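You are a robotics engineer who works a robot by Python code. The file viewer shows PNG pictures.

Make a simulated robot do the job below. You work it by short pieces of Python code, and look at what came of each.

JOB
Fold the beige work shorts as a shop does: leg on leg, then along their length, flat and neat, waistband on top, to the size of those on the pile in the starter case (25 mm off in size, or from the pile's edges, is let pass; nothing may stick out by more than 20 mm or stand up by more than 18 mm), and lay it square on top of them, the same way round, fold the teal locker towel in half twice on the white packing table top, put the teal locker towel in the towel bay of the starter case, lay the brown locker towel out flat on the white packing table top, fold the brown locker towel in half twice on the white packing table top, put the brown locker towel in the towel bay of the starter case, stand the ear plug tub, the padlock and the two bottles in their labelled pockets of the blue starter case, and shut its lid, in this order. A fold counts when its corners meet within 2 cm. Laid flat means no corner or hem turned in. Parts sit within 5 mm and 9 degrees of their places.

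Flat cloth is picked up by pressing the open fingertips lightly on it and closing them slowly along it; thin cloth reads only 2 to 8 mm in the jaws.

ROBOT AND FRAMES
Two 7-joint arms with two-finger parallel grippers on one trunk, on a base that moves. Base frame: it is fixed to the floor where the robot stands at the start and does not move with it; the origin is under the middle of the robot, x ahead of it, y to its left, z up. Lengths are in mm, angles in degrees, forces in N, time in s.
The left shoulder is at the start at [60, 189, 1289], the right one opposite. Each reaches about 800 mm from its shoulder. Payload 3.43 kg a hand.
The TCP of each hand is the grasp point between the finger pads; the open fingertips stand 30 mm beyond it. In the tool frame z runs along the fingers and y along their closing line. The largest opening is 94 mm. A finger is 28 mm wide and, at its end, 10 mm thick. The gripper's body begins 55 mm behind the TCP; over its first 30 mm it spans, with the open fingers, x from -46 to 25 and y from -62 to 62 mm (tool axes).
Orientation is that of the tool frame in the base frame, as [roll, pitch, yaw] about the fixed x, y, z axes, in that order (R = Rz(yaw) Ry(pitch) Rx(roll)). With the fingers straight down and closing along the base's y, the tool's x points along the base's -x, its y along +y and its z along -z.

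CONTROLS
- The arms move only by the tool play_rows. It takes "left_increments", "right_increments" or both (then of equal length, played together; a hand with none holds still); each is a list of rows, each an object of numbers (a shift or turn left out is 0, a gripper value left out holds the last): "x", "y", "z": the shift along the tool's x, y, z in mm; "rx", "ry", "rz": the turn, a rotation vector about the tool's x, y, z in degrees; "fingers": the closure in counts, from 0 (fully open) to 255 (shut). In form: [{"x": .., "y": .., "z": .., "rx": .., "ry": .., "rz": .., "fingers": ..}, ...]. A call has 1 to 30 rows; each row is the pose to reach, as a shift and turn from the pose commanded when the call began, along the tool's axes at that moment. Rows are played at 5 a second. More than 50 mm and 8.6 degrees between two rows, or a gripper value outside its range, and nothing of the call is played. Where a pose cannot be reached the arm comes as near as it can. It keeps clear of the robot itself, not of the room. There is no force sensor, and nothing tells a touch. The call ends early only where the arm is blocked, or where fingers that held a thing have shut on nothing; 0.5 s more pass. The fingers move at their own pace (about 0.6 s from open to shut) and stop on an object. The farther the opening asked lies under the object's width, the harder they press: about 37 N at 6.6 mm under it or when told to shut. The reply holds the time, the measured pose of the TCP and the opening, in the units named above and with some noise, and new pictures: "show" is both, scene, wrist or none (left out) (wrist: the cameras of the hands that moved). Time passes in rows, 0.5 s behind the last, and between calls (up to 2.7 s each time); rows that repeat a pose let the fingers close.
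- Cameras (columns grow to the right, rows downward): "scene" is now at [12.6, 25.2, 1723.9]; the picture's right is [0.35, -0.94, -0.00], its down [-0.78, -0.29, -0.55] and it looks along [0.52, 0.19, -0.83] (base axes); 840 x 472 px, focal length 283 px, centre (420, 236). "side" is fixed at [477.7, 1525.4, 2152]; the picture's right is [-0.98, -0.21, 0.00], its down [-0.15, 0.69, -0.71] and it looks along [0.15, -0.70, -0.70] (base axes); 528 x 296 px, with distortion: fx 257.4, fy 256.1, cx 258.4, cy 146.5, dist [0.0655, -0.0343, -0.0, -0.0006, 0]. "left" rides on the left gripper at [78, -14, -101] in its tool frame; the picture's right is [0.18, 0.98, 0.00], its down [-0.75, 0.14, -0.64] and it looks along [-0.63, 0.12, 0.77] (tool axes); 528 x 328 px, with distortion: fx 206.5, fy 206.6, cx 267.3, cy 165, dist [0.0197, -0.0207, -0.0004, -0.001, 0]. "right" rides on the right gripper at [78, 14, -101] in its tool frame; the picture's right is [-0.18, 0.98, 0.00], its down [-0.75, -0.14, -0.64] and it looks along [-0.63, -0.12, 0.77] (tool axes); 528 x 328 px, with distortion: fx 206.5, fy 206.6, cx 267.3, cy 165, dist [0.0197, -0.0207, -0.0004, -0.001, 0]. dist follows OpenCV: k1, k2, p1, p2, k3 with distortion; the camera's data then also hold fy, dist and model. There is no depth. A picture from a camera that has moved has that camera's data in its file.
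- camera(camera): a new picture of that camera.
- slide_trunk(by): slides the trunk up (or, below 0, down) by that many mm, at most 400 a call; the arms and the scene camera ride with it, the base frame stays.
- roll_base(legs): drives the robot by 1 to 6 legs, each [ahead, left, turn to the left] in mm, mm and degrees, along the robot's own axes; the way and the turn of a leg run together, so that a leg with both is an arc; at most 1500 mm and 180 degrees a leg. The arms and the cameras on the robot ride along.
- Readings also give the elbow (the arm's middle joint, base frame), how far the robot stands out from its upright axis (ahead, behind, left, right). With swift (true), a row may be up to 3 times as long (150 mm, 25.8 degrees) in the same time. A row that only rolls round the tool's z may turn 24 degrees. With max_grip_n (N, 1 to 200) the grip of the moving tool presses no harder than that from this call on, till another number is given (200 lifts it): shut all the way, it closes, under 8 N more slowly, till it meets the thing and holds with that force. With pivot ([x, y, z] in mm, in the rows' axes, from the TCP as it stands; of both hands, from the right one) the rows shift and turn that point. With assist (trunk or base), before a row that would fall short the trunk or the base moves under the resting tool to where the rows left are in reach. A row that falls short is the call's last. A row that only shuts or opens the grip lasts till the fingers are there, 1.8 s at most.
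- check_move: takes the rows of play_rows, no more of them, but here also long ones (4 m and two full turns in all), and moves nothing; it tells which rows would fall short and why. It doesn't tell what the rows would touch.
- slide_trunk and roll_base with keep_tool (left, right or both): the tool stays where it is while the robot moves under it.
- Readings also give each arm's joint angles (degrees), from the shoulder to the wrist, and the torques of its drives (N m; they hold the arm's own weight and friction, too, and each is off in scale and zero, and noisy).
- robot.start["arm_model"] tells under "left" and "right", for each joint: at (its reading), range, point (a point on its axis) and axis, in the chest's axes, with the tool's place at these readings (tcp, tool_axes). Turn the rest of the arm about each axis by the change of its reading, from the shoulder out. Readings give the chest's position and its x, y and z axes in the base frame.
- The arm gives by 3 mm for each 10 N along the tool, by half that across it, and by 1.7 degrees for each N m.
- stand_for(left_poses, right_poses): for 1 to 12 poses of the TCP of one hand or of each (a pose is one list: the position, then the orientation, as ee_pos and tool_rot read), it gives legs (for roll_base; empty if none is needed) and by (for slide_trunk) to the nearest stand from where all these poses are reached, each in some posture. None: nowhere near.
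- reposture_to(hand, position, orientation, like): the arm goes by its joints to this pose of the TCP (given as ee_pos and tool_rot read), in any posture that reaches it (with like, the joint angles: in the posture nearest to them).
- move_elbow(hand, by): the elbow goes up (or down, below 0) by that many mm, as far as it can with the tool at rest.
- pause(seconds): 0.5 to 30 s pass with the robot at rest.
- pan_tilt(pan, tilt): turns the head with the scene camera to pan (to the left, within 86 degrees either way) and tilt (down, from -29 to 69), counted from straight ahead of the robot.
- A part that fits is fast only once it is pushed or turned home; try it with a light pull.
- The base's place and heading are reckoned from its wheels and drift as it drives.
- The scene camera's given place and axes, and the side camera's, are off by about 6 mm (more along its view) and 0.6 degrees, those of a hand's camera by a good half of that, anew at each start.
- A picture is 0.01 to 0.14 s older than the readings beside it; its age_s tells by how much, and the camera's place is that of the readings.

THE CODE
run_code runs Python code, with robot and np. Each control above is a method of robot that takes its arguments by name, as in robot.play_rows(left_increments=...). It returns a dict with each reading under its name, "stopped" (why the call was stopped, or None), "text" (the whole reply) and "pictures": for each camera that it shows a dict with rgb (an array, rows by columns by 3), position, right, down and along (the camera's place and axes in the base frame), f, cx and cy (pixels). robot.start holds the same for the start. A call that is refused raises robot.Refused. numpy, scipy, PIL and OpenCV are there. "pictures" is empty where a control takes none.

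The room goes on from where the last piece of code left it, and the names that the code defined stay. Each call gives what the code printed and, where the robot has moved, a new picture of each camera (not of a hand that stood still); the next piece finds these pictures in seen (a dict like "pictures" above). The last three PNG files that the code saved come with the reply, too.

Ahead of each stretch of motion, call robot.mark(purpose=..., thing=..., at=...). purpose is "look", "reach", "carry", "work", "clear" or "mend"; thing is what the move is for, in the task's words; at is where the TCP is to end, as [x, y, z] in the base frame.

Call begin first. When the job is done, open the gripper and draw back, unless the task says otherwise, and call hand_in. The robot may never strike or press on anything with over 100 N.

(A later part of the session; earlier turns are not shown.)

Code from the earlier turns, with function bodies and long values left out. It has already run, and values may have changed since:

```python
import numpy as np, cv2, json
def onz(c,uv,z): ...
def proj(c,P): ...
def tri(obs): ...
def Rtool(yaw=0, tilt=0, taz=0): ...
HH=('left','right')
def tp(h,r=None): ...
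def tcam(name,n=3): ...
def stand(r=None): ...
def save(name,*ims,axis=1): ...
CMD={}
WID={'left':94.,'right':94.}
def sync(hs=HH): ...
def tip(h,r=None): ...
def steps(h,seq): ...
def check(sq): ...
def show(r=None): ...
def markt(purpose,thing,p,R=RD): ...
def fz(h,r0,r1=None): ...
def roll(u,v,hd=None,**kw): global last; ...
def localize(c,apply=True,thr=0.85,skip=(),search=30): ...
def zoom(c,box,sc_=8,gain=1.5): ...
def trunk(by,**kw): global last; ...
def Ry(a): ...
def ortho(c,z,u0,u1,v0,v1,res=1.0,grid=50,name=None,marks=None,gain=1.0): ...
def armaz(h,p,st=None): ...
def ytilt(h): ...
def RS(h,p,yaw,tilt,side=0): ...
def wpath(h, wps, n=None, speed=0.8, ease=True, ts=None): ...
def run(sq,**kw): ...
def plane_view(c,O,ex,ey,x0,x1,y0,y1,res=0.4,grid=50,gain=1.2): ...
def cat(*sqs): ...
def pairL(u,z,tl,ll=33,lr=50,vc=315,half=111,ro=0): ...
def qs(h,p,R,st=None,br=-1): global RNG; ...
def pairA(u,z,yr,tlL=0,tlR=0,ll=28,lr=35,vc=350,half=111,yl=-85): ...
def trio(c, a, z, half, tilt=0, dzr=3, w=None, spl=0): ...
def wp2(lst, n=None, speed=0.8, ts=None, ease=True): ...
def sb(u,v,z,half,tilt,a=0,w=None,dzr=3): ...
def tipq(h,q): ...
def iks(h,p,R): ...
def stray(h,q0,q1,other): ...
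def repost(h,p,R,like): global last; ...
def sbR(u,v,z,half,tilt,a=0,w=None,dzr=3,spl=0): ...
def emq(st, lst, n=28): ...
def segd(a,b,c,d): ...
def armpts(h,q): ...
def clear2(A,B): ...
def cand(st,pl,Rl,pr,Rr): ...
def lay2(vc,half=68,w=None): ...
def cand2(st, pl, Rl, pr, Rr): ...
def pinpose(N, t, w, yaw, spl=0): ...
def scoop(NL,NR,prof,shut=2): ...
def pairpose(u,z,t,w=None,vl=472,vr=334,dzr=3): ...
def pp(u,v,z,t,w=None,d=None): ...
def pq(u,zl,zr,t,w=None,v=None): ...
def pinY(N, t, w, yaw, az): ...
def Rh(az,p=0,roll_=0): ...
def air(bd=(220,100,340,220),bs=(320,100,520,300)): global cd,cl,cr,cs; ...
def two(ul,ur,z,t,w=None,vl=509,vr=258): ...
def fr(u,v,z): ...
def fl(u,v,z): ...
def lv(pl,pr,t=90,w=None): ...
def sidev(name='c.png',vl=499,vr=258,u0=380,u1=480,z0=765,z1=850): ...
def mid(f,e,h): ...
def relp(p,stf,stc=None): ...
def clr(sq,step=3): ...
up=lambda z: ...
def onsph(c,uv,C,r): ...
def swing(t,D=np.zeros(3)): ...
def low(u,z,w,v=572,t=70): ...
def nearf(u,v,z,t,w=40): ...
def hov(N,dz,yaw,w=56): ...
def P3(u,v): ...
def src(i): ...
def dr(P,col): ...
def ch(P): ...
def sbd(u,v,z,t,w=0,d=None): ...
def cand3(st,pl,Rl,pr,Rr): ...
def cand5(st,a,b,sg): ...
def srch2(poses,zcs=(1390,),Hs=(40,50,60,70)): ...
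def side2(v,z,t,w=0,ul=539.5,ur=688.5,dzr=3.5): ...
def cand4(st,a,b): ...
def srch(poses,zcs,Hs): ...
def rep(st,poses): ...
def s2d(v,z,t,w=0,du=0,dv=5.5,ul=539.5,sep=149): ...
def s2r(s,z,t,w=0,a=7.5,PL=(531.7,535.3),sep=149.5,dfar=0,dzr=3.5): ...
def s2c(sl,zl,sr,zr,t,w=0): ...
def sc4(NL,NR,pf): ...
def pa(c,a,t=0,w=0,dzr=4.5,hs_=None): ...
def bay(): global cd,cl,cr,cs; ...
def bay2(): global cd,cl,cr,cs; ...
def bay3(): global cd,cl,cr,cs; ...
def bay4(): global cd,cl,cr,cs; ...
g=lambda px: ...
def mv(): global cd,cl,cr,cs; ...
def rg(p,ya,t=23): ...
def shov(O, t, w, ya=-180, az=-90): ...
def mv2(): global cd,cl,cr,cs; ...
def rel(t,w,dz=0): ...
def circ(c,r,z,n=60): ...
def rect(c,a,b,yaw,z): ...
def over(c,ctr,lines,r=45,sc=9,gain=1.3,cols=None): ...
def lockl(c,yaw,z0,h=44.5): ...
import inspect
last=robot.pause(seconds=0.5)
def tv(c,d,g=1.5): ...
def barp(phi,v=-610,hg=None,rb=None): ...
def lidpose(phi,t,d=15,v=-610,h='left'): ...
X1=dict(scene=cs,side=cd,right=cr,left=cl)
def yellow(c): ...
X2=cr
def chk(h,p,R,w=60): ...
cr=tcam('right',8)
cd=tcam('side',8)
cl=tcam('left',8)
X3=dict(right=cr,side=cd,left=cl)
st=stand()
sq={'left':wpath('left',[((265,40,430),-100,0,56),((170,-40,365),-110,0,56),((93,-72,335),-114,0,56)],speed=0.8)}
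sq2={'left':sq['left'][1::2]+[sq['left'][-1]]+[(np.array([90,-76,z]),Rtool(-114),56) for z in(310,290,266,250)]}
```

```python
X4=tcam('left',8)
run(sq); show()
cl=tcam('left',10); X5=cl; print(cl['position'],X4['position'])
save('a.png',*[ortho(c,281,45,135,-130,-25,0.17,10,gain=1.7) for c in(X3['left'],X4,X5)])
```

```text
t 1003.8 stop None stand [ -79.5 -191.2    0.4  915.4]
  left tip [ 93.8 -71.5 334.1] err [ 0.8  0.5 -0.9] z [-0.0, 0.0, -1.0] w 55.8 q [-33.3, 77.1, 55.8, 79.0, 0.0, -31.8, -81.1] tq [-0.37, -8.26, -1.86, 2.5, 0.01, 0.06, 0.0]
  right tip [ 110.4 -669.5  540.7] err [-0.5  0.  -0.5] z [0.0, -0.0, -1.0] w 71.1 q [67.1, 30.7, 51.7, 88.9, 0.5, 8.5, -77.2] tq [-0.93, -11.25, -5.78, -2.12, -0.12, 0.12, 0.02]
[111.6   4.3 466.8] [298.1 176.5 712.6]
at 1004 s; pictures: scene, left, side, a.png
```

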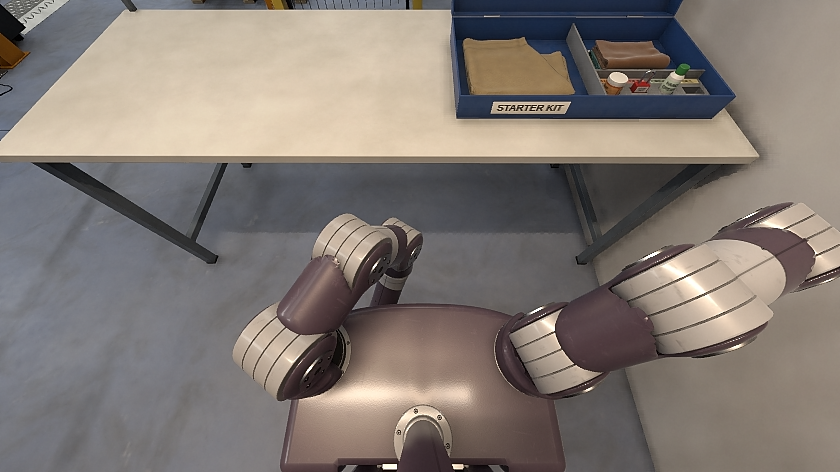

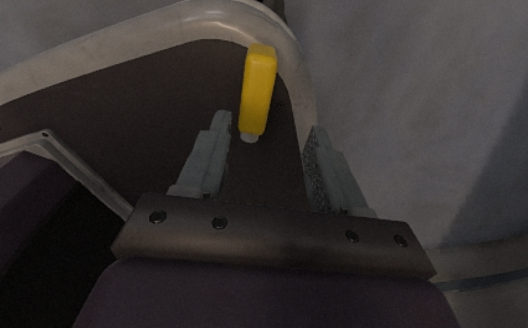

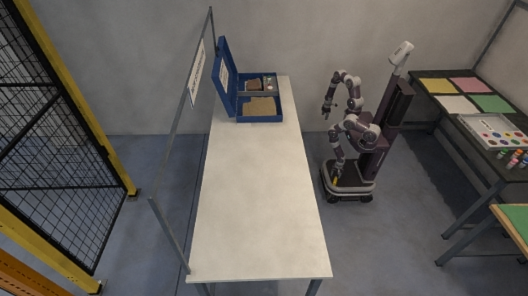

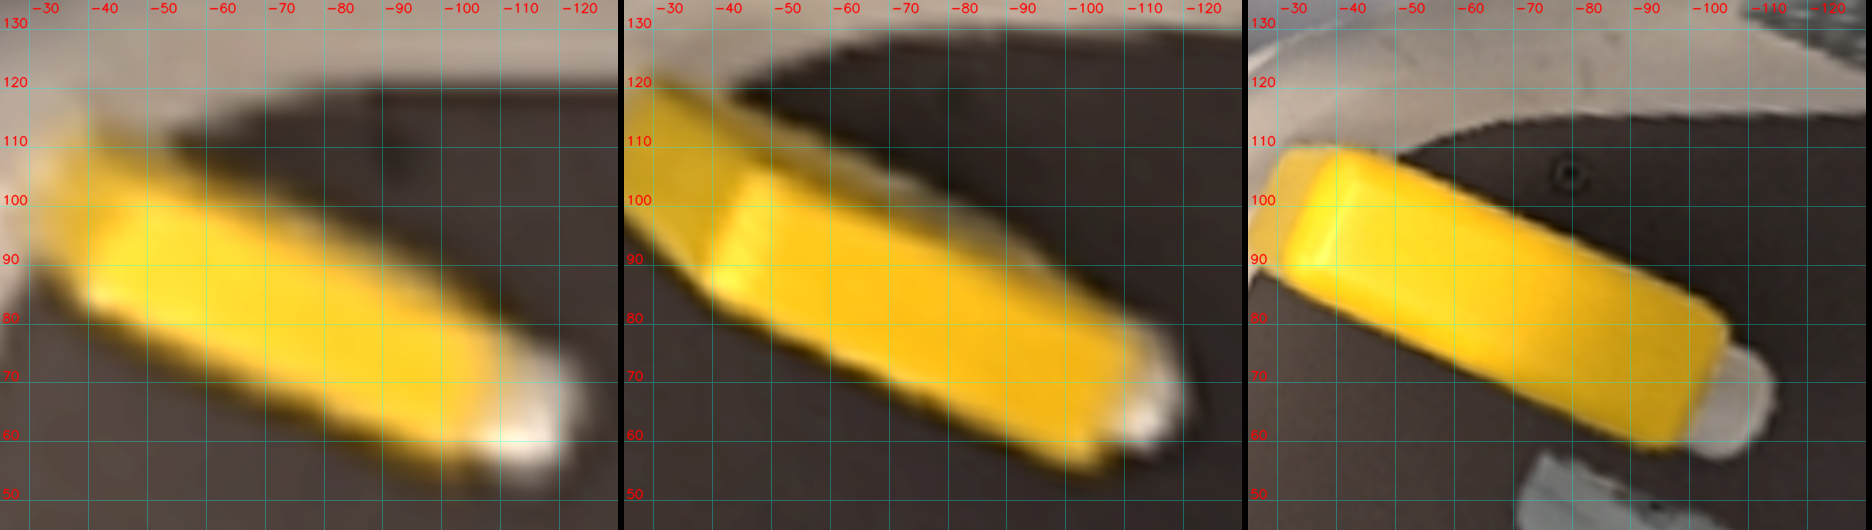

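```python
rows=[]
for z in(288,296):
    rows.append(np.hstack([ortho(c,z,55,135,-120,-15,0.17,10,gain=1.7) for c in(X3['left'],X4,X5)]))
save('a.png',np.vstack(rows))
# the screw in the base's top as a second height check
print(tri([(X5,proj(X5,[105.5,-80,281])),(X3['left'],proj(X3['left'],[109,-92,281]))]))
```

```text
(array([ 102.2, -101.3,  242.1]), [array([-1.1,  3.3]), array([ 0.6, -0.8])])
at 1004 s; pictures: a.png
```

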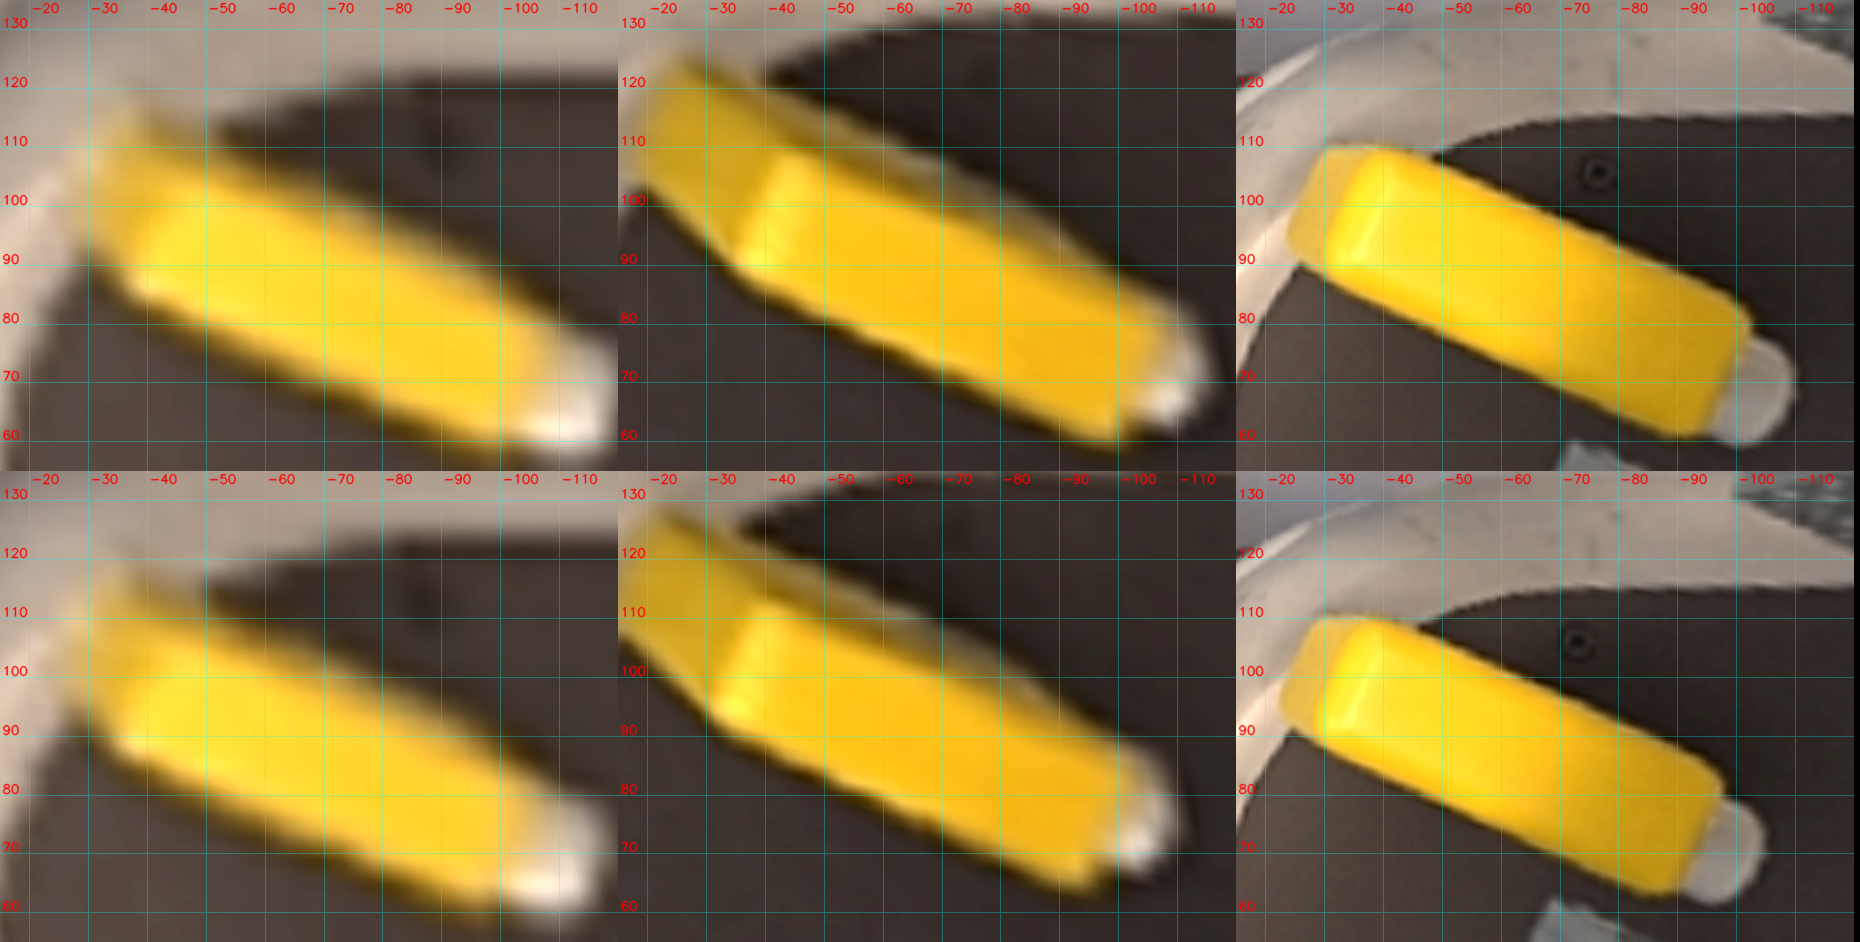

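```python
Rb=Rtool(-112.5); pb=np.array([80.6,-73.1,255.]); markt('mend','gel bottle',pb,Rb)
r0=last
sq={'left':wpath('left',[(pb+[1,0,48],-112.5,0,50),(pb,-112.5,0,50)],n=8)}
run(sq); show(); print(fz('left',r0))
cl=tcam('left',10); X6=cl
save('a.png',*[ortho(c,288,45,135,-120,-15,0.17,10,gain=1.7) for c in(X5,X6)],zoom(cl,(190,40,350,225),3,2))
```

```text
t 1005.9 stop None stand [ -79.5 -191.2    0.4  915.4]
  left tip [ 80.8 -71.9 253.4] err [ 0.2  1.2 -1.6] z [-0.0, 0.0, -1.0] w 51.7 q [-36.5, 97.1, 48.9, 61.2, -0.2, -27.1, -76.0] tq [-0.23, -7.82, -1.17, 1.84, 0.07, -0.09, -0.02]
  right tip [ 110.4 -669.6  540.7] err [-0.5 -0.1 -0.5] z [0.0, -0.0, -1.0] w 71.1 q [67.1, 30.7, 51.7, 88.9, 0.5, 8.5, -77.2] tq [-0.78, -11.24, -6.06, -2.34, -0.13, 0.14, 0.08]
(np.float64(3.7150840957563855), [0.14, 0.44, 0.69, -0.66, 0.06, -0.15, -0.02])
at 1006 s; pictures: scene, left, side, a.png
```

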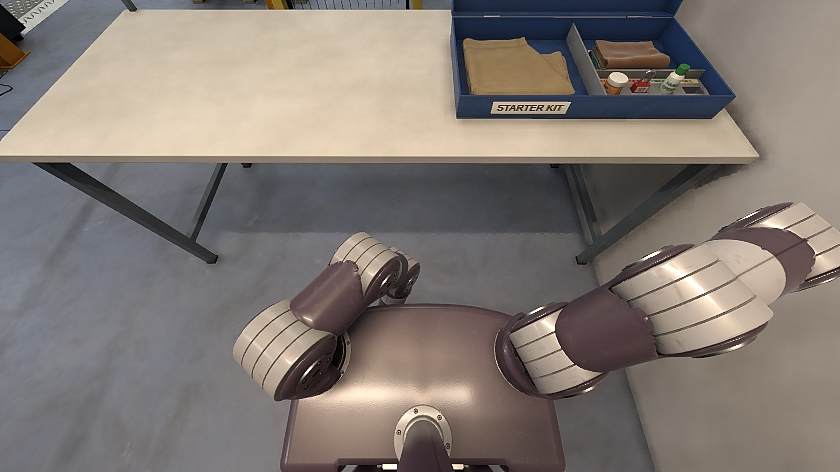

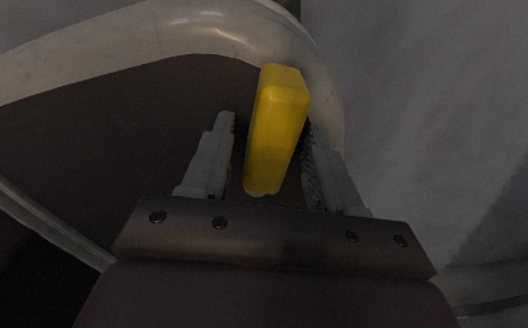

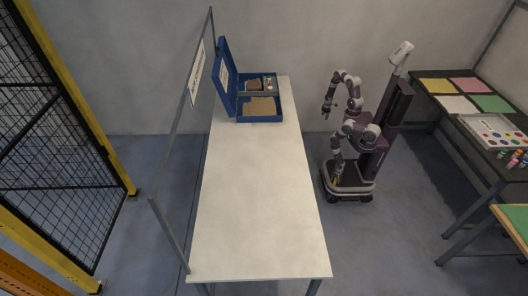

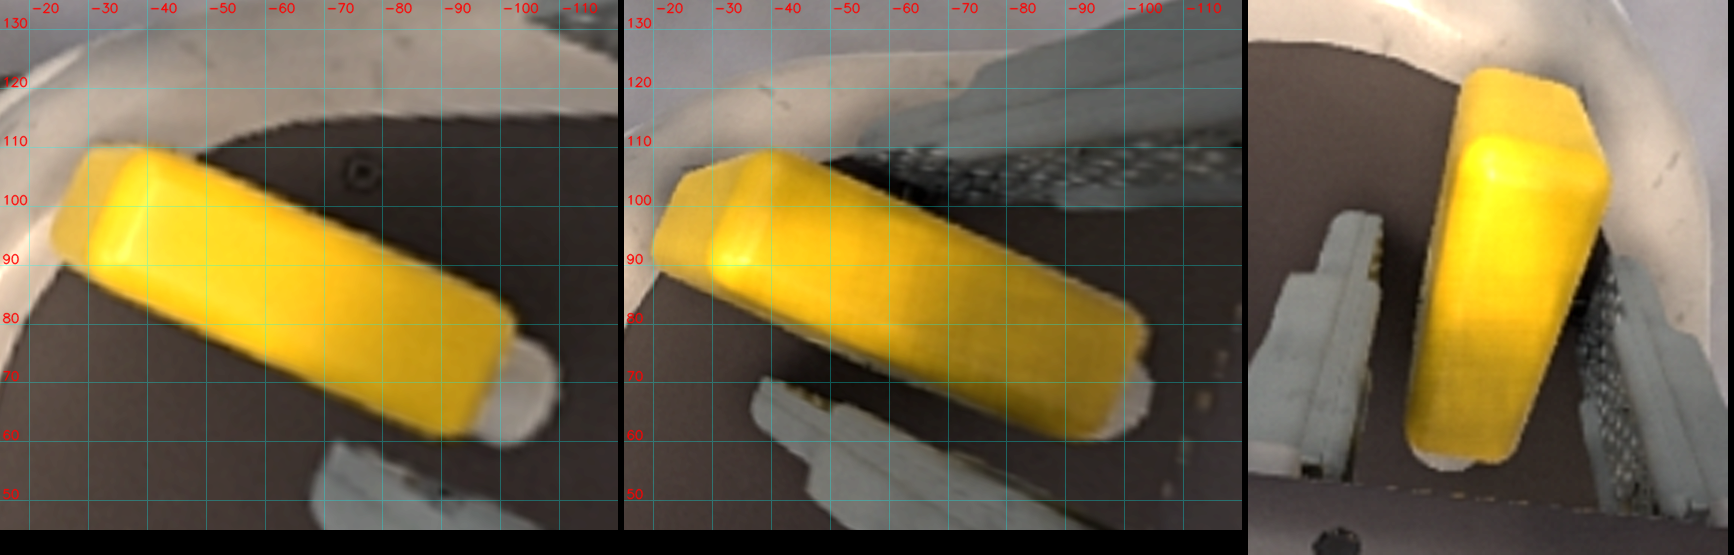

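```python
Rb=CMD['left'][1]
run({'left':[(pb,Rb,36),(pb,Rb,0),(pb,Rb,0),(pb,Rb,0)]},max_grip_n=28); show()
cl=tcam('left',10); X7=cl
P,R=tp('left'); T=tip('left')
save('a.png',plane_view(cl,np.r_[T[:2],288],R[:,1],R[:,0],-35,35,-45,65,0.15,5,1.9),zoom(cl,(190,40,350,225),4,2))
for H in(1319,):
  for su,sv in[(20,-690),(60,-690),(100,-690),(20,-620)]:
    s_=(su,sv,0,H)
    print(su,sv,'set',qs('left',[490,-600,843],Ry(-90)@Rtool(0),s_,-1),'pick',qs('right',[478,-600,830],Rtool(0),s_,1))
```

```text
t 1007.3 stop None stand [ -79.5 -191.2    0.4  915.4]
  left tip [ 81.7 -72.9 254. ] err [ 1.1  0.2 -1. ] z [0.0, 0.0, -1.0] w 29.9 q [-36.9, 97.0, 49.0, 61.3, 0.0, -27.4, -75.9] tq [-0.66, -8.24, -1.61, 1.45, 0.01, -0.19, 0.01]
  right tip [ 110.4 -669.6  540.6] err [-0.5 -0.1 -0.6] z [0.0, -0.0, -1.0] w 71.1 q [67.1, 30.7, 51.7, 88.9, 0.5, 8.5, -77.2] tq [-0.57, -11.16, -5.91, -2.59, -0.11, 0.05, 0.06]
20 -690 set [[-29, 108, 42, 37, 29, -96, 3], [-29, 123, 3, 70, 30, -104, 8], [-29, 134, -21, 82, 30, -104, 8]] pick [[-35, 82, 27, 34, 0, 37, 35], [-35, 93, -4, 60, 0, 31, 35], [-35, 102, -21, 68, 0, 31, 35]]
60 -690 set [[-36, 108, 43, 42, 36, -101, 8], [-36, 123, 6, 73, 38, -107, 13], [-36, 137, -23, 88, 38, -108, 13]] pick [[-38, 73, 36, 41, 0, 30, 38], [-38, 88, -1, 71, 0, 23, 38], [-38, 99, -24, 82, 0, 23, 38]]
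100 -690 set [[-45, 120, 16, 69, 48, -108, 19], [-45, 132, -8, 85, 49, -109, 20], [-45, 140, -26, 92, 49, -109, 20]] pick [[-41, 64, 51, 39, 0, 27, 41], [-41, 82, 6, 77, 0, 16, 41], [-41, 96, -24, 92, 0, 15, 41]]
20 -620 set [[-44, 111, 33, 37, 44, -91, 1], [-44, 123, 2, 63, 44, -95, 5], [-44, 134, -22, 75, 44, -96, 5]] pick [[-28, 70, 45, 33, 0, 32, 28], [-28, 85, 5, 69, 0, 22, 28], [-28, 99, -25, 84, 0, 22, 28]]
at 1007 s; pictures: scene, left, side, a.png
```

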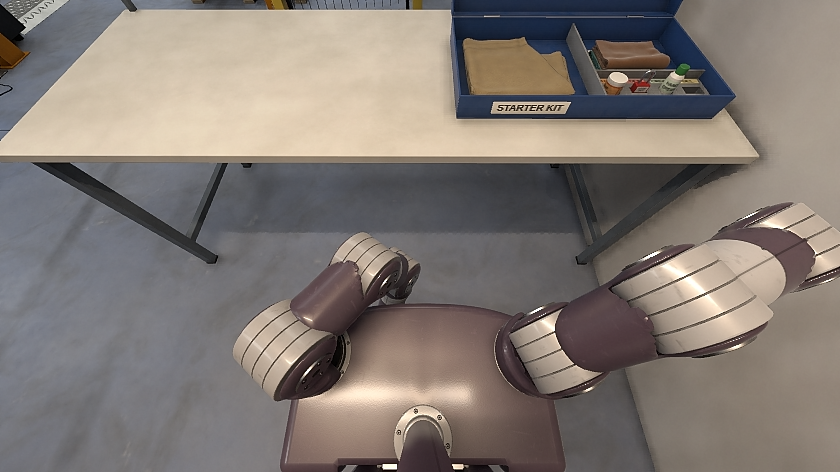

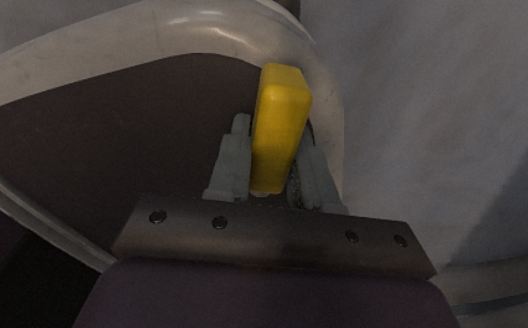

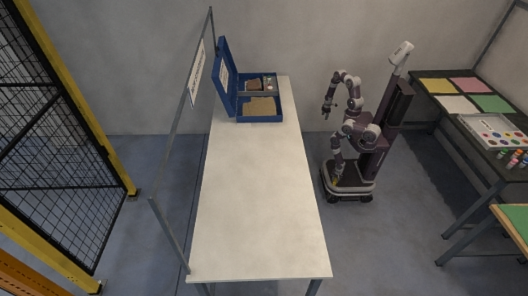

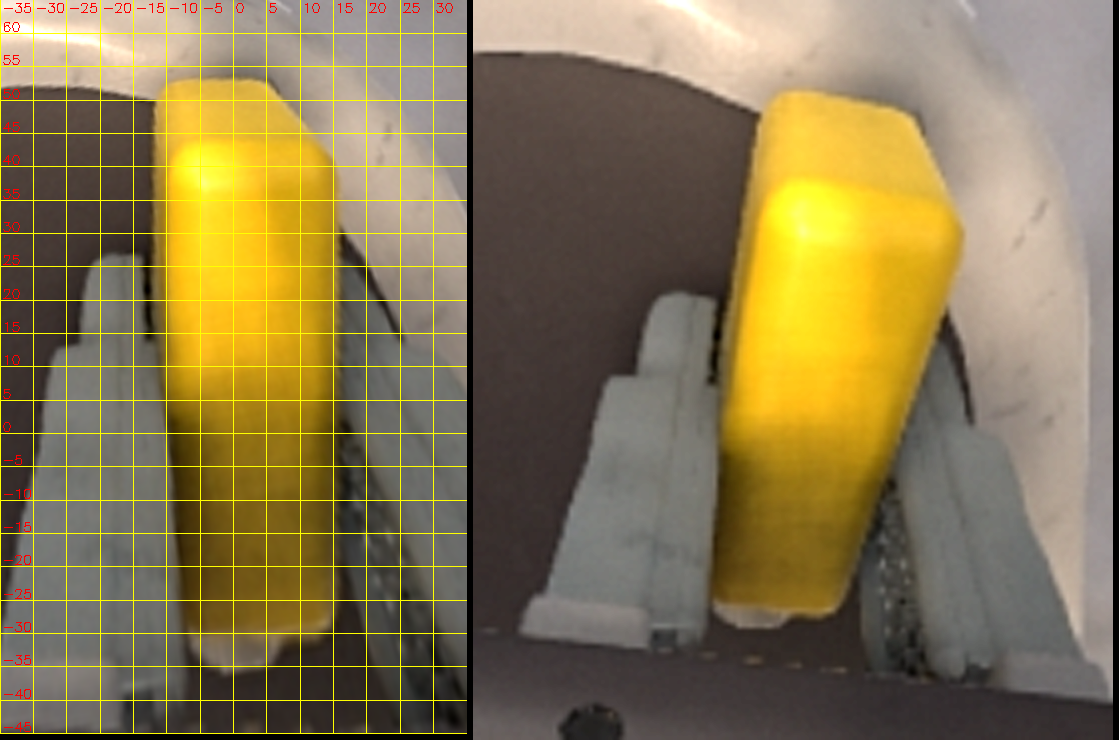

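```python
def toolray(h,uv):
    s=-1 if h=='left' else 1
    pos=np.array([78,14*s,-101.]); right=np.array([-0.18*s,0.98,0]); down=np.array([-0.75,-0.14*s,-0.64]); along=np.array([-0.63,-0.12*s,0.77])
    K=np.array([[206.5,0,267.3],[0,206.6,165],[0,0,1]]); x,y=cv2.undistortPoints(np.array([[uv]],float),K,np.array([0.0197,-0.0207,-0.0004,-0.001,0]))[0,0]
    d=right*x+down*y+along; return pos,d/np.linalg.norm(d)
save('a.png',zoom(X1['right'],(225,105,305,220),8,2.2),zoom(X2,(300,105,380,220),8,2.2))
save('b.png',zoom(X2,(150,115,230,230),8,2.2),zoom(X7,(195,100,275,215),8,2.8))
```

```text
at 1007 s; pictures: a.png, b.png
```

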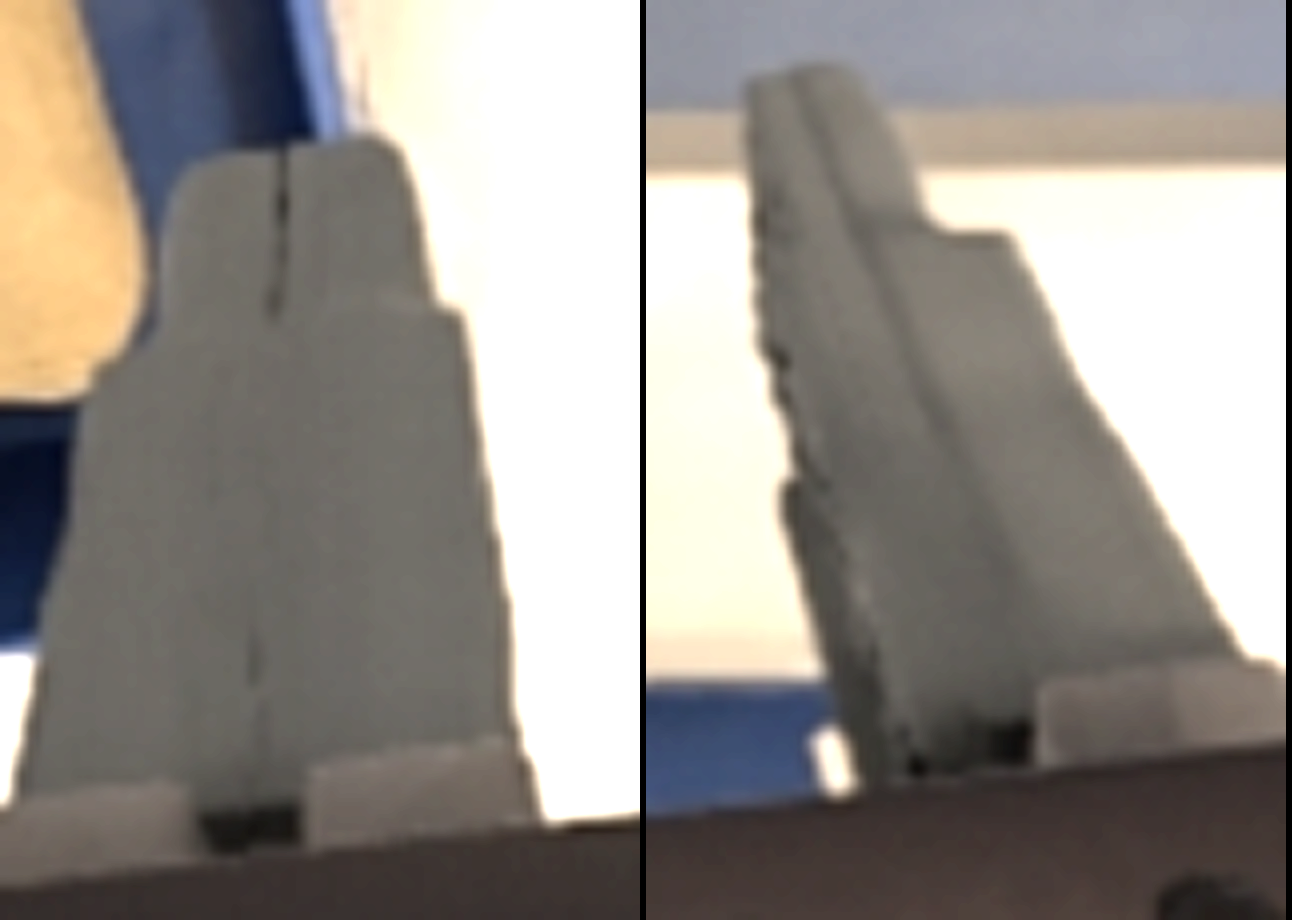

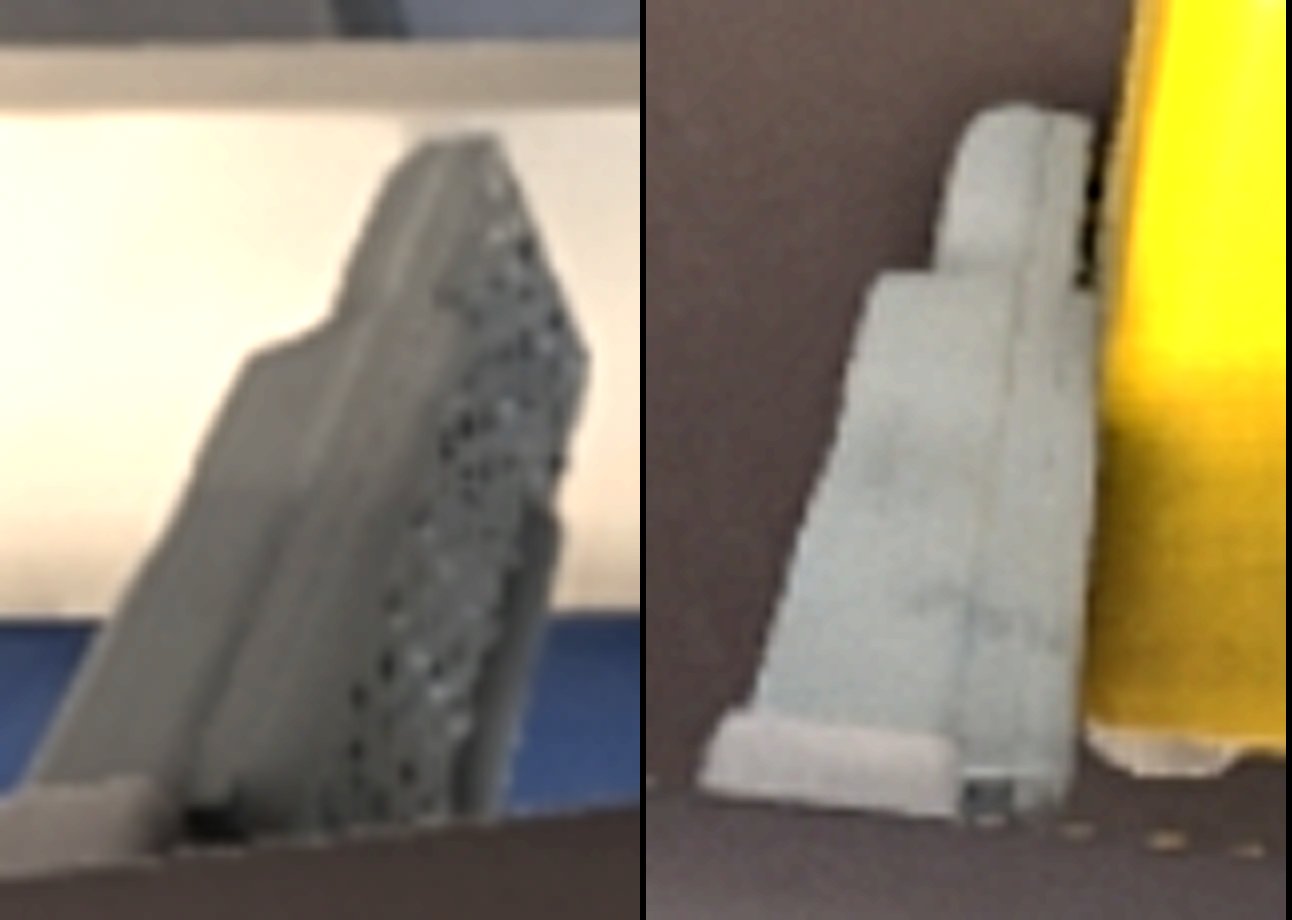

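```python
def stereo(a,b,dy):
    p,d1=toolray('right',a); _,d2=toolray('right',b); p2=p-[0,dy,0]
    t=np.linalg.lstsq(np.c_[d1,-d2],p2-p,rcond=None)[0]; return p+d1*t[0],p2+d2*t[1]
print('tip inner',stereo((260.6,122.7),(312.3,113.9),35.55))
print('outer step',stereo((282.3,143.6),(345.3,133.9),35.55))
print('step root',stereo((225+437/8-.44,105+303/8-.44),(300+(925-646)/8-.44,105+220/8-.44),35.55))
print('inner step L',stereo((225+272/8-.44,105+322/8-.44),(150+440/8-.44,115+293/8-.44),-35.55))
print('tip L',stereo((225+280/8-.44,105+150/8-.44),(150+493/8-.44,115+135/8-.44),-35.55))
p,d=toolray('right',(150+588/8-.44,115+357/8-.44)); 
for z in(28,30,32): print('far tip corner',p+d*(z-p[2])/d[2])
p,d=toolray('right',(150+557/8-.44,115+515/8-.44))
for z in(0,5,10): print('far step corner',p+d*(z-p[2])/d[2])
```

```text
tip inner (array([10.3, -3.7, 28.5]), array([10.4, -3.7, 28.6]))
outer step (array([10. ,  9.9, -0.4]), array([10. ,  9.9, -0.4]))
step root (array([ 2.3,  7.4, 12.9]), array([ 3.2,  7.4, 13.5]))
inner step L (array([ 6.4, -5.3,  7.6]), array([ 7.4, -5.2,  8.2]))
tip L (array([ 9.4, -4.7, 29.6]), array([ 9.3, -4.7, 29.5]))
far tip corner [-15.4 -39.3  28. ]
far tip corner [-16.8 -40.1  30. ]
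far tip corner [-18.3 -41.   32. ]
far step corner [-10.7 -35.7  -0. ]
far step corner [-15.1 -38.1   5. ]
far step corner [-19.5 -40.6  10. ]
at 1007 s; pictures: none, as the robot has not moved
```

```python
pb2=np.array([81.0,-73.1,247.3]); r0=last
sq={'left':[(pb,Rb,40),(pb,Rb,40),(pb2+[0,0,3],Rb,40),(pb2,Rb,40),(pb2,Rb,0),(pb2,Rb,0),(pb2,Rb,0)]}
print(check(sq))
run(sq,max_grip_n=30); show(); print(fz('left',r0))
cl=tcam('left',10); X8=cl
P,R=tp('left'); T=tip('left')
save('a.png',plane_view(cl,np.r_[T[:2],288],R[:,1],R[:,0],-35,35,-45,65,0.15,5,1.9),zoom(cl,(190,40,350,225),4,2))
```

```text
left hand would fall short: row 4, 5, 6, 7 (row 4: the arm would meet the robot's body; short by 4.0 mm and 0.0 degrees; no clear posture reaches the last pose from here; it does with the base -100.0 mm ahead and 0.0 to the left; with assist the robot looks for a place from which the rows are in reach)
Traceback (most recent call last):
  File "code476", line 4, in <module>
    run(sq,max_grip_n=30); show(); print(fz('left',r0))
    ~~~^^^^^^^^^^^^^^^^^^
  File "code94", line 29, in run
    if 'every row is in reach' not in t: raise NotMoved(t)
                                         ^^^^^^^^^^^^^^^^^
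NotMoved: left hand would fall short: row 4, 5, 6, 7 (row 4: the arm would meet the robot's body; short by 4.0 mm and 0.0 degrees; no clear posture reaches the last pose from here; it does with the base -100.0 mm ahead and 0.0 to the left; with assist the robot looks for a place from which the rows are in reach)
at 1007 s; pictures: scene, side
```

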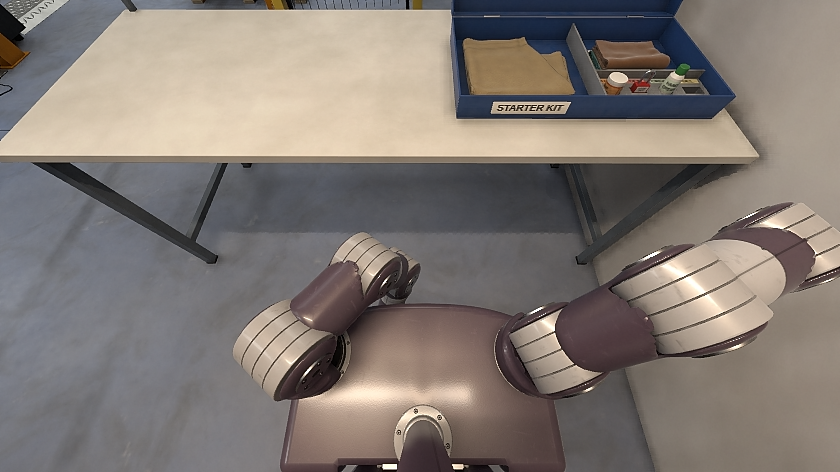

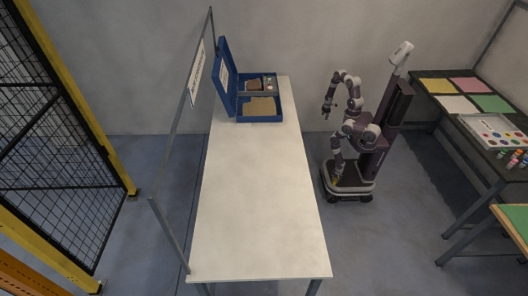

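```python
for z in(250.3,251,252):
    pb2=np.array([80.8,-73.1,z])
    sq={'left':[(pb,Rb,40),(pb2,Rb,40),(pb2,Rb,40),(pb2,Rb,0),(pb2,Rb,0),(pb2,Rb,0)]}
    t=check(sq); print(z,t[:90])
    if 'every row' in t: break
run(sq,max_grip_n=30); show(); print(fz('left',r0))
cl=tcam('left',10); X8=cl
P,R=tp('left'); T=tip('left')
save('a.png',plane_view(cl,np.r_[T[:2],288],R[:,1],R[:,0],-35,35,-45,65,0.15,5,1.9),zoom(cl,(190,40,350,225),4,2))
```

```text
250.3 every row is in reach
t 1009.4 stop None stand [ -79.5 -191.2    0.4  915.4]
  left tip [ 81.5 -72.2 249.9] err [ 0.7  0.9 -0.4] z [-0.0, -0.0, -1.0] w 29.9 q [-36.5, 97.9, 48.5, 60.5, -0.3, -26.9, -75.9] tq [-0.14, -8.02, -1.53, 1.92, -0.09, -0.08, -0.08]
  right tip [ 110.4 -669.6  540.7] err [-0.5 -0.1 -0.5] z [0.0, -0.0, -1.0] w 71.1 q [67.1, 30.7, 51.7, 88.9, 0.5, 8.5, -77.1] tq [-0.48, -11.04, -5.76, -2.2, -0.2, 0.1, 0.05]
(np.float64(-0.6989330172143173), [0.52, 0.22, 0.08, 0.47, -0.1, 0.11, -0.09])
at 1009 s; pictures: scene, left, side, a.png
```

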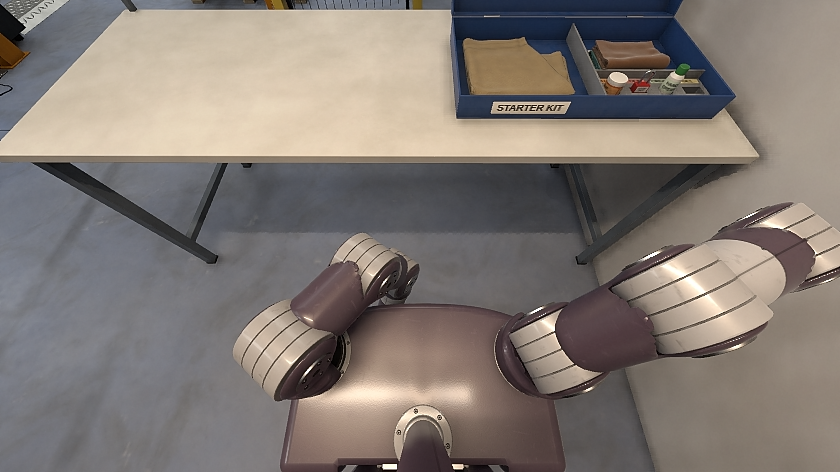

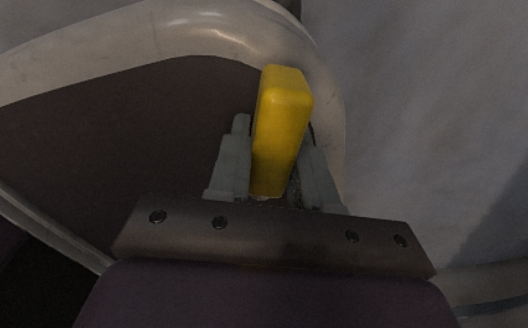

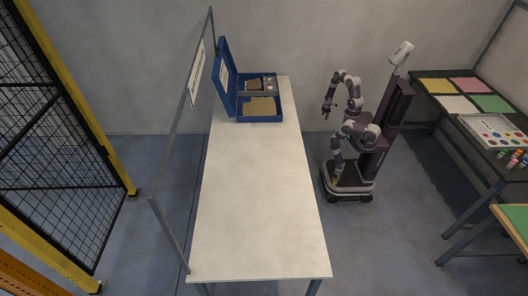

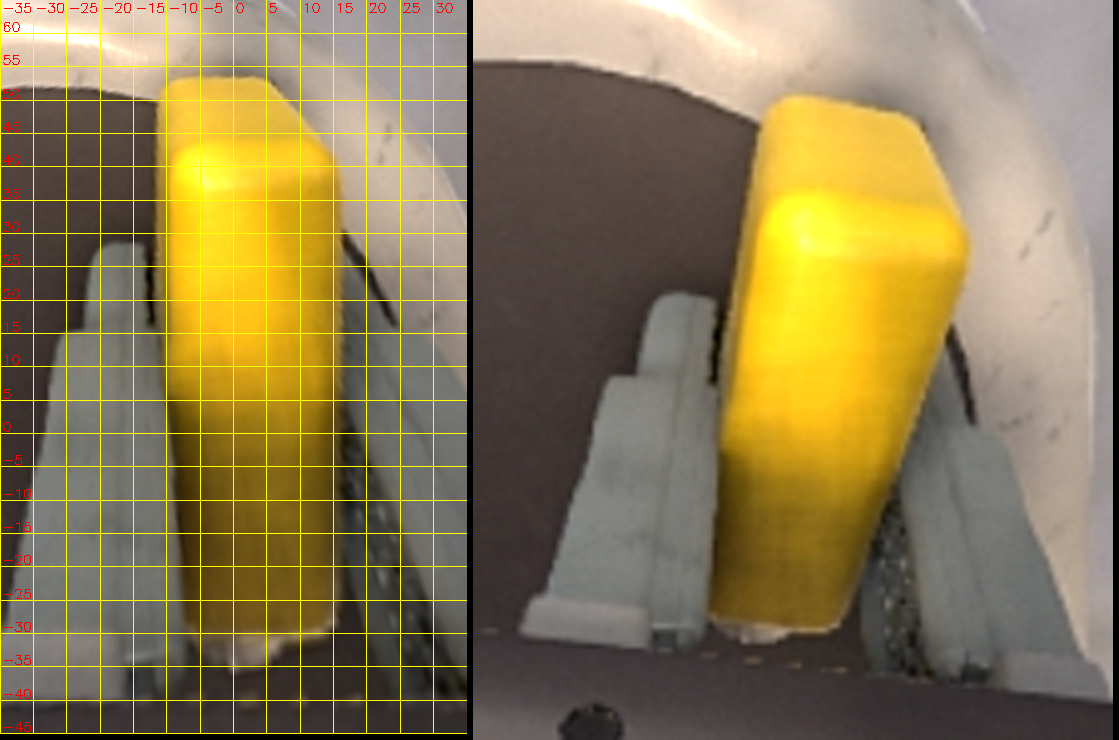

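```python
st=stand(); dz=1315-st[3]
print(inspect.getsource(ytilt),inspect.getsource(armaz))
pe=np.array([st[0]+450,st[1]+110,890-dz]); az=armaz('left',pe); print(pe,az)
sl=wpath('left',[(pb2+[0,0,45],-112.5,0,0),((175,-65,345),-85,12,0),((290,-72,420),-45,52,0),(pe,az,90,0)],speed=0.7)
print(len(sl),check({'left':sl}))
pe2=np.array([st[0]+475,st[1]+105,842-dz]); az2=armaz('left',pe2)
print(check({'left':sl[1::2]+[sl[-1],(pe2,RS('left',pe2,az2,90),0),(pe2-[70,0,0],RS('left',pe2,az2,90),50)]}))
print(np.round(sl[-1][1],2),qs('left',pe2,RS('left',pe2,az2,90),None,-1))
prh=np.array([st[0]+400,st[1]-130,975-dz]); print(cand(st,pe2,RS('left',pe2,az2,90),prh,Rtool(-5)))
```

```text
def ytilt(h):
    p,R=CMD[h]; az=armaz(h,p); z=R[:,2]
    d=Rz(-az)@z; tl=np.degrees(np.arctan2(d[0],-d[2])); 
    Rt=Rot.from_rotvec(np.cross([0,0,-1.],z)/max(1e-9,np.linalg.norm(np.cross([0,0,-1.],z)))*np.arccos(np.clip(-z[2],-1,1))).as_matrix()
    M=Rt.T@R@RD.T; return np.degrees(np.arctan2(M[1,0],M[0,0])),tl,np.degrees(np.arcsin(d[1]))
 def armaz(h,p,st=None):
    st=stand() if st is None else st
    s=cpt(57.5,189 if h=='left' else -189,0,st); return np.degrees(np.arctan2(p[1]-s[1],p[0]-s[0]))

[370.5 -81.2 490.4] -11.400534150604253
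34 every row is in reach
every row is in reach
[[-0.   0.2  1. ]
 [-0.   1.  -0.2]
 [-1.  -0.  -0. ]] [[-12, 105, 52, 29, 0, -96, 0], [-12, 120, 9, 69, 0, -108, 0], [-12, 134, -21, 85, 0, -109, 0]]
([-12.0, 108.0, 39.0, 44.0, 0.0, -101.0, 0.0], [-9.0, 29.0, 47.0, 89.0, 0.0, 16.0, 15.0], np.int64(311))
at 1009 s; pictures: scene, side
```

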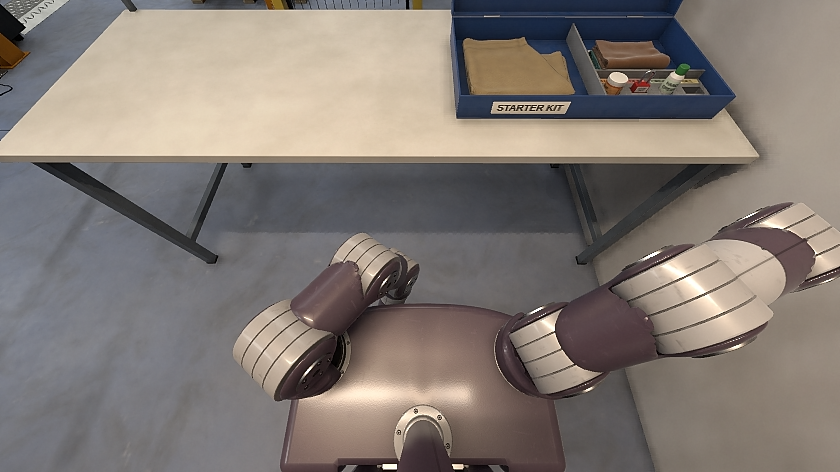

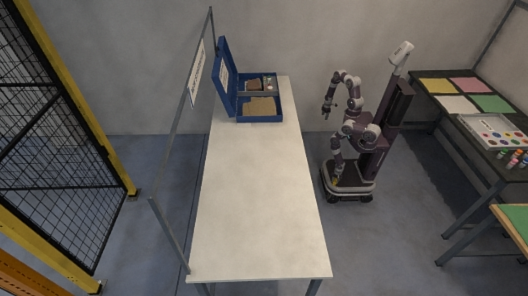

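```python
n=30
sl=wpath('left',[(pb2+[0,0,45],-112.5,0,0),((175,-65,345),-85,12,0),((290,-72,420),-45,52,0),(pe,az,90,0)],n=n)
sr=wpath('right',[((270,-540,565),2,0,60),(prh,-8,0,50)],n=n)
sq={'left':sl,'right':sr}; print([steps(h,sq[h]) for h in HH],clr(sq,5))
markt('mend','gel bottle',pe,sl[-1][1])
run(sq); show()
cl=tcam('left',8); X9=cl
P,R=tp('left'); T=tip('left')
save('a.png',plane_view(cl,T-R[:,2]*38.1,R[:,1],R[:,0],-35,35,-45,65,0.15,5,1.5),zoom(cl,(190,40,350,225),4,1.6))
```

```text
[np.float64(0.7900202800489267), np.float64(0.3396156133919473)] ['no ik left', (406, -44, 12), (392, -59, 12), 'no ik left', (327, -113, 15), (296, -112, 16)]
t 1016.5 stop None stand [ -79.5 -191.2    0.4  915.3]
  left tip [371.5 -80.  489.9] err [ 1.   1.2 -0.5] z [0.98, -0.2, -0.0] w 29.9 q [-12.6, 90.3, 60.0, 46.5, 0.6, -106.7, -0.1] tq [-0.88, -9.68, -3.35, 0.2, 0.03, -1.25, 0.05]
  right tip [ 320.9 -321.6  575.1] err [ 0.4 -0.4 -0.3] z [-0.0, -0.0, -1.0] w 50.0 q [-8.8, 28.1, 47.0, 89.9, -0.2, 15.2, 17.2] tq [-0.49, -10.98, -6.82, -2.66, -0.17, 0.14, -0.02]
at 1017 s; pictures: scene, right, left, side, a.png
```

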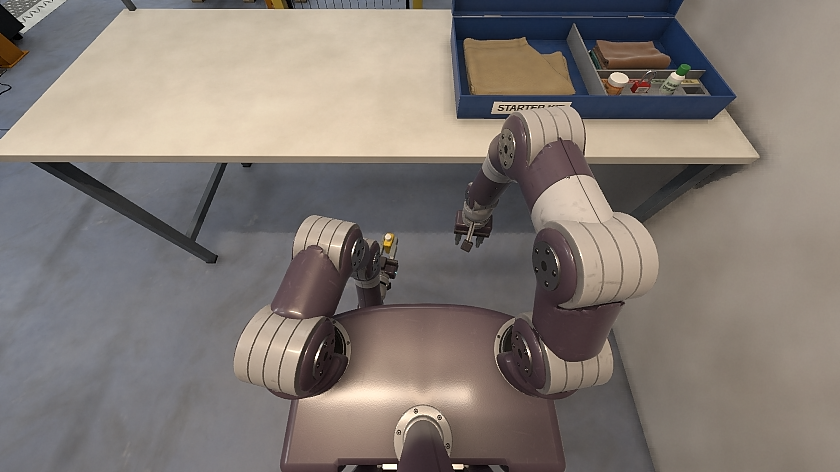

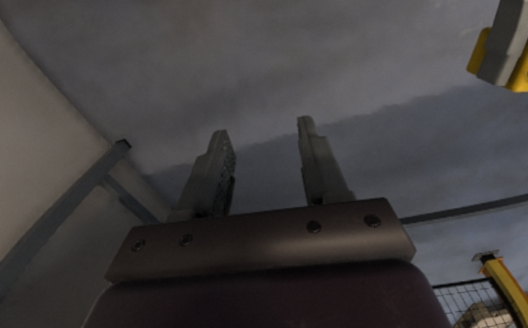

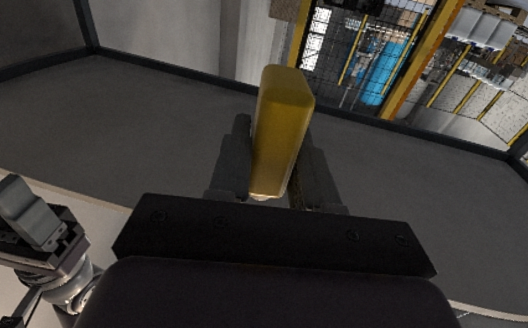

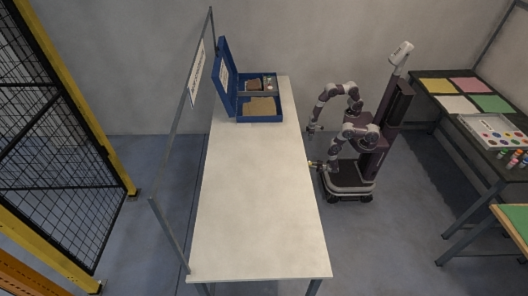

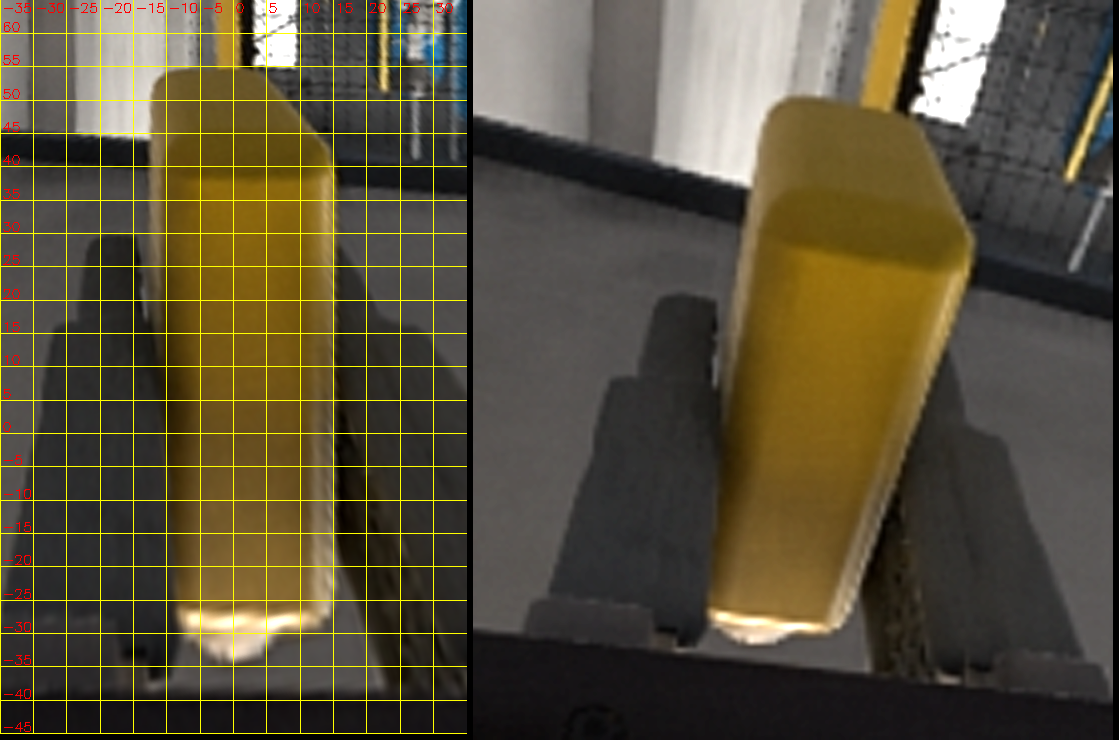

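```python
cs=tcam('scene',4); e=onz(cs,(390,156.5),797); print('edge',e,'bottle far side',tip('left')[0]+10)
if e[0]-tip('left')[0]>50:
    trunk(400); WID['left']=0; show()
    cs=localize(tcam('scene',4),search=45,skip=('shNL','towL','towR')); sync(); WID['left']=0; print(stand(),tip('left'))
    if not last['stopped']:
        roll(40,-690,0); cs=localize(tcam('scene',4),search=45,skip=('shNL','towL','towR')); sync(); WID['left']=0; show()
```

```text
edge [ 441.1 -106.4  797. ] bottle far side 381.4673938528595
t 1025.1 stop None stand [ -79.5 -191.2    0.4 1311.7]
  left tip [371.5 -80.2 889.7] err [0. 0. 0.] z [0.98, -0.2, -0.0] w 29.9 q [-12.8, 88.9, 61.3, 46.6, 1.0, -106.9, 0.5] tq [-0.26, -10.66, -2.95, 0.2, 0.0, -1.2, 0.07]
  right tip [ 321.3 -322.1  974.6] err [0. 0. 0.] z [-0.0, -0.0, -1.0] w 50.0 q [-8.8, 27.5, 46.7, 90.5, -0.4, 15.5, 17.4] tq [-0.31, -11.37, -6.03, -2.6, -0.11, 0.06, 0.06]
fix deg 0.36 [ 7.3 -0.4] [('tabBL 0.91', [0.8, -0.1]), ('tabFL 0.91', [-0.8, 0.1])]
[ -72.2 -191.6    0.8 1311.7] [378.1 -77.8 889.7]
too few landmarks ['tabBL 0.97'] [[1155.6  924.4]] [[1160.  925.]]
t 1028.2 stop None stand [  45.1 -686.6    0.3 1311.2]
  left tip [ 492.8 -578.2  889.9] err [0. 0. 0.] z [0.98, -0.2, -0.0] w 29.9 q [-12.7, 88.9, 61.4, 46.6, 0.9, -106.9, 0.4] tq [-1.0, -10.12, -3.97, -0.41, 0.0, -1.2, 0.12]
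  right tip [ 441.6 -819.6  975.6] err [0. 0. 0.] z [-0.0, -0.0, -1.0] w 50.0 q [-8.9, 27.4, 46.7, 90.5, -0.2, 15.5, 17.3] tq [-0.21, -10.5, -6.91, -3.15, -0.22, 0.17, 0.01]
at 1028 s; pictures: scene, right, left, side
```

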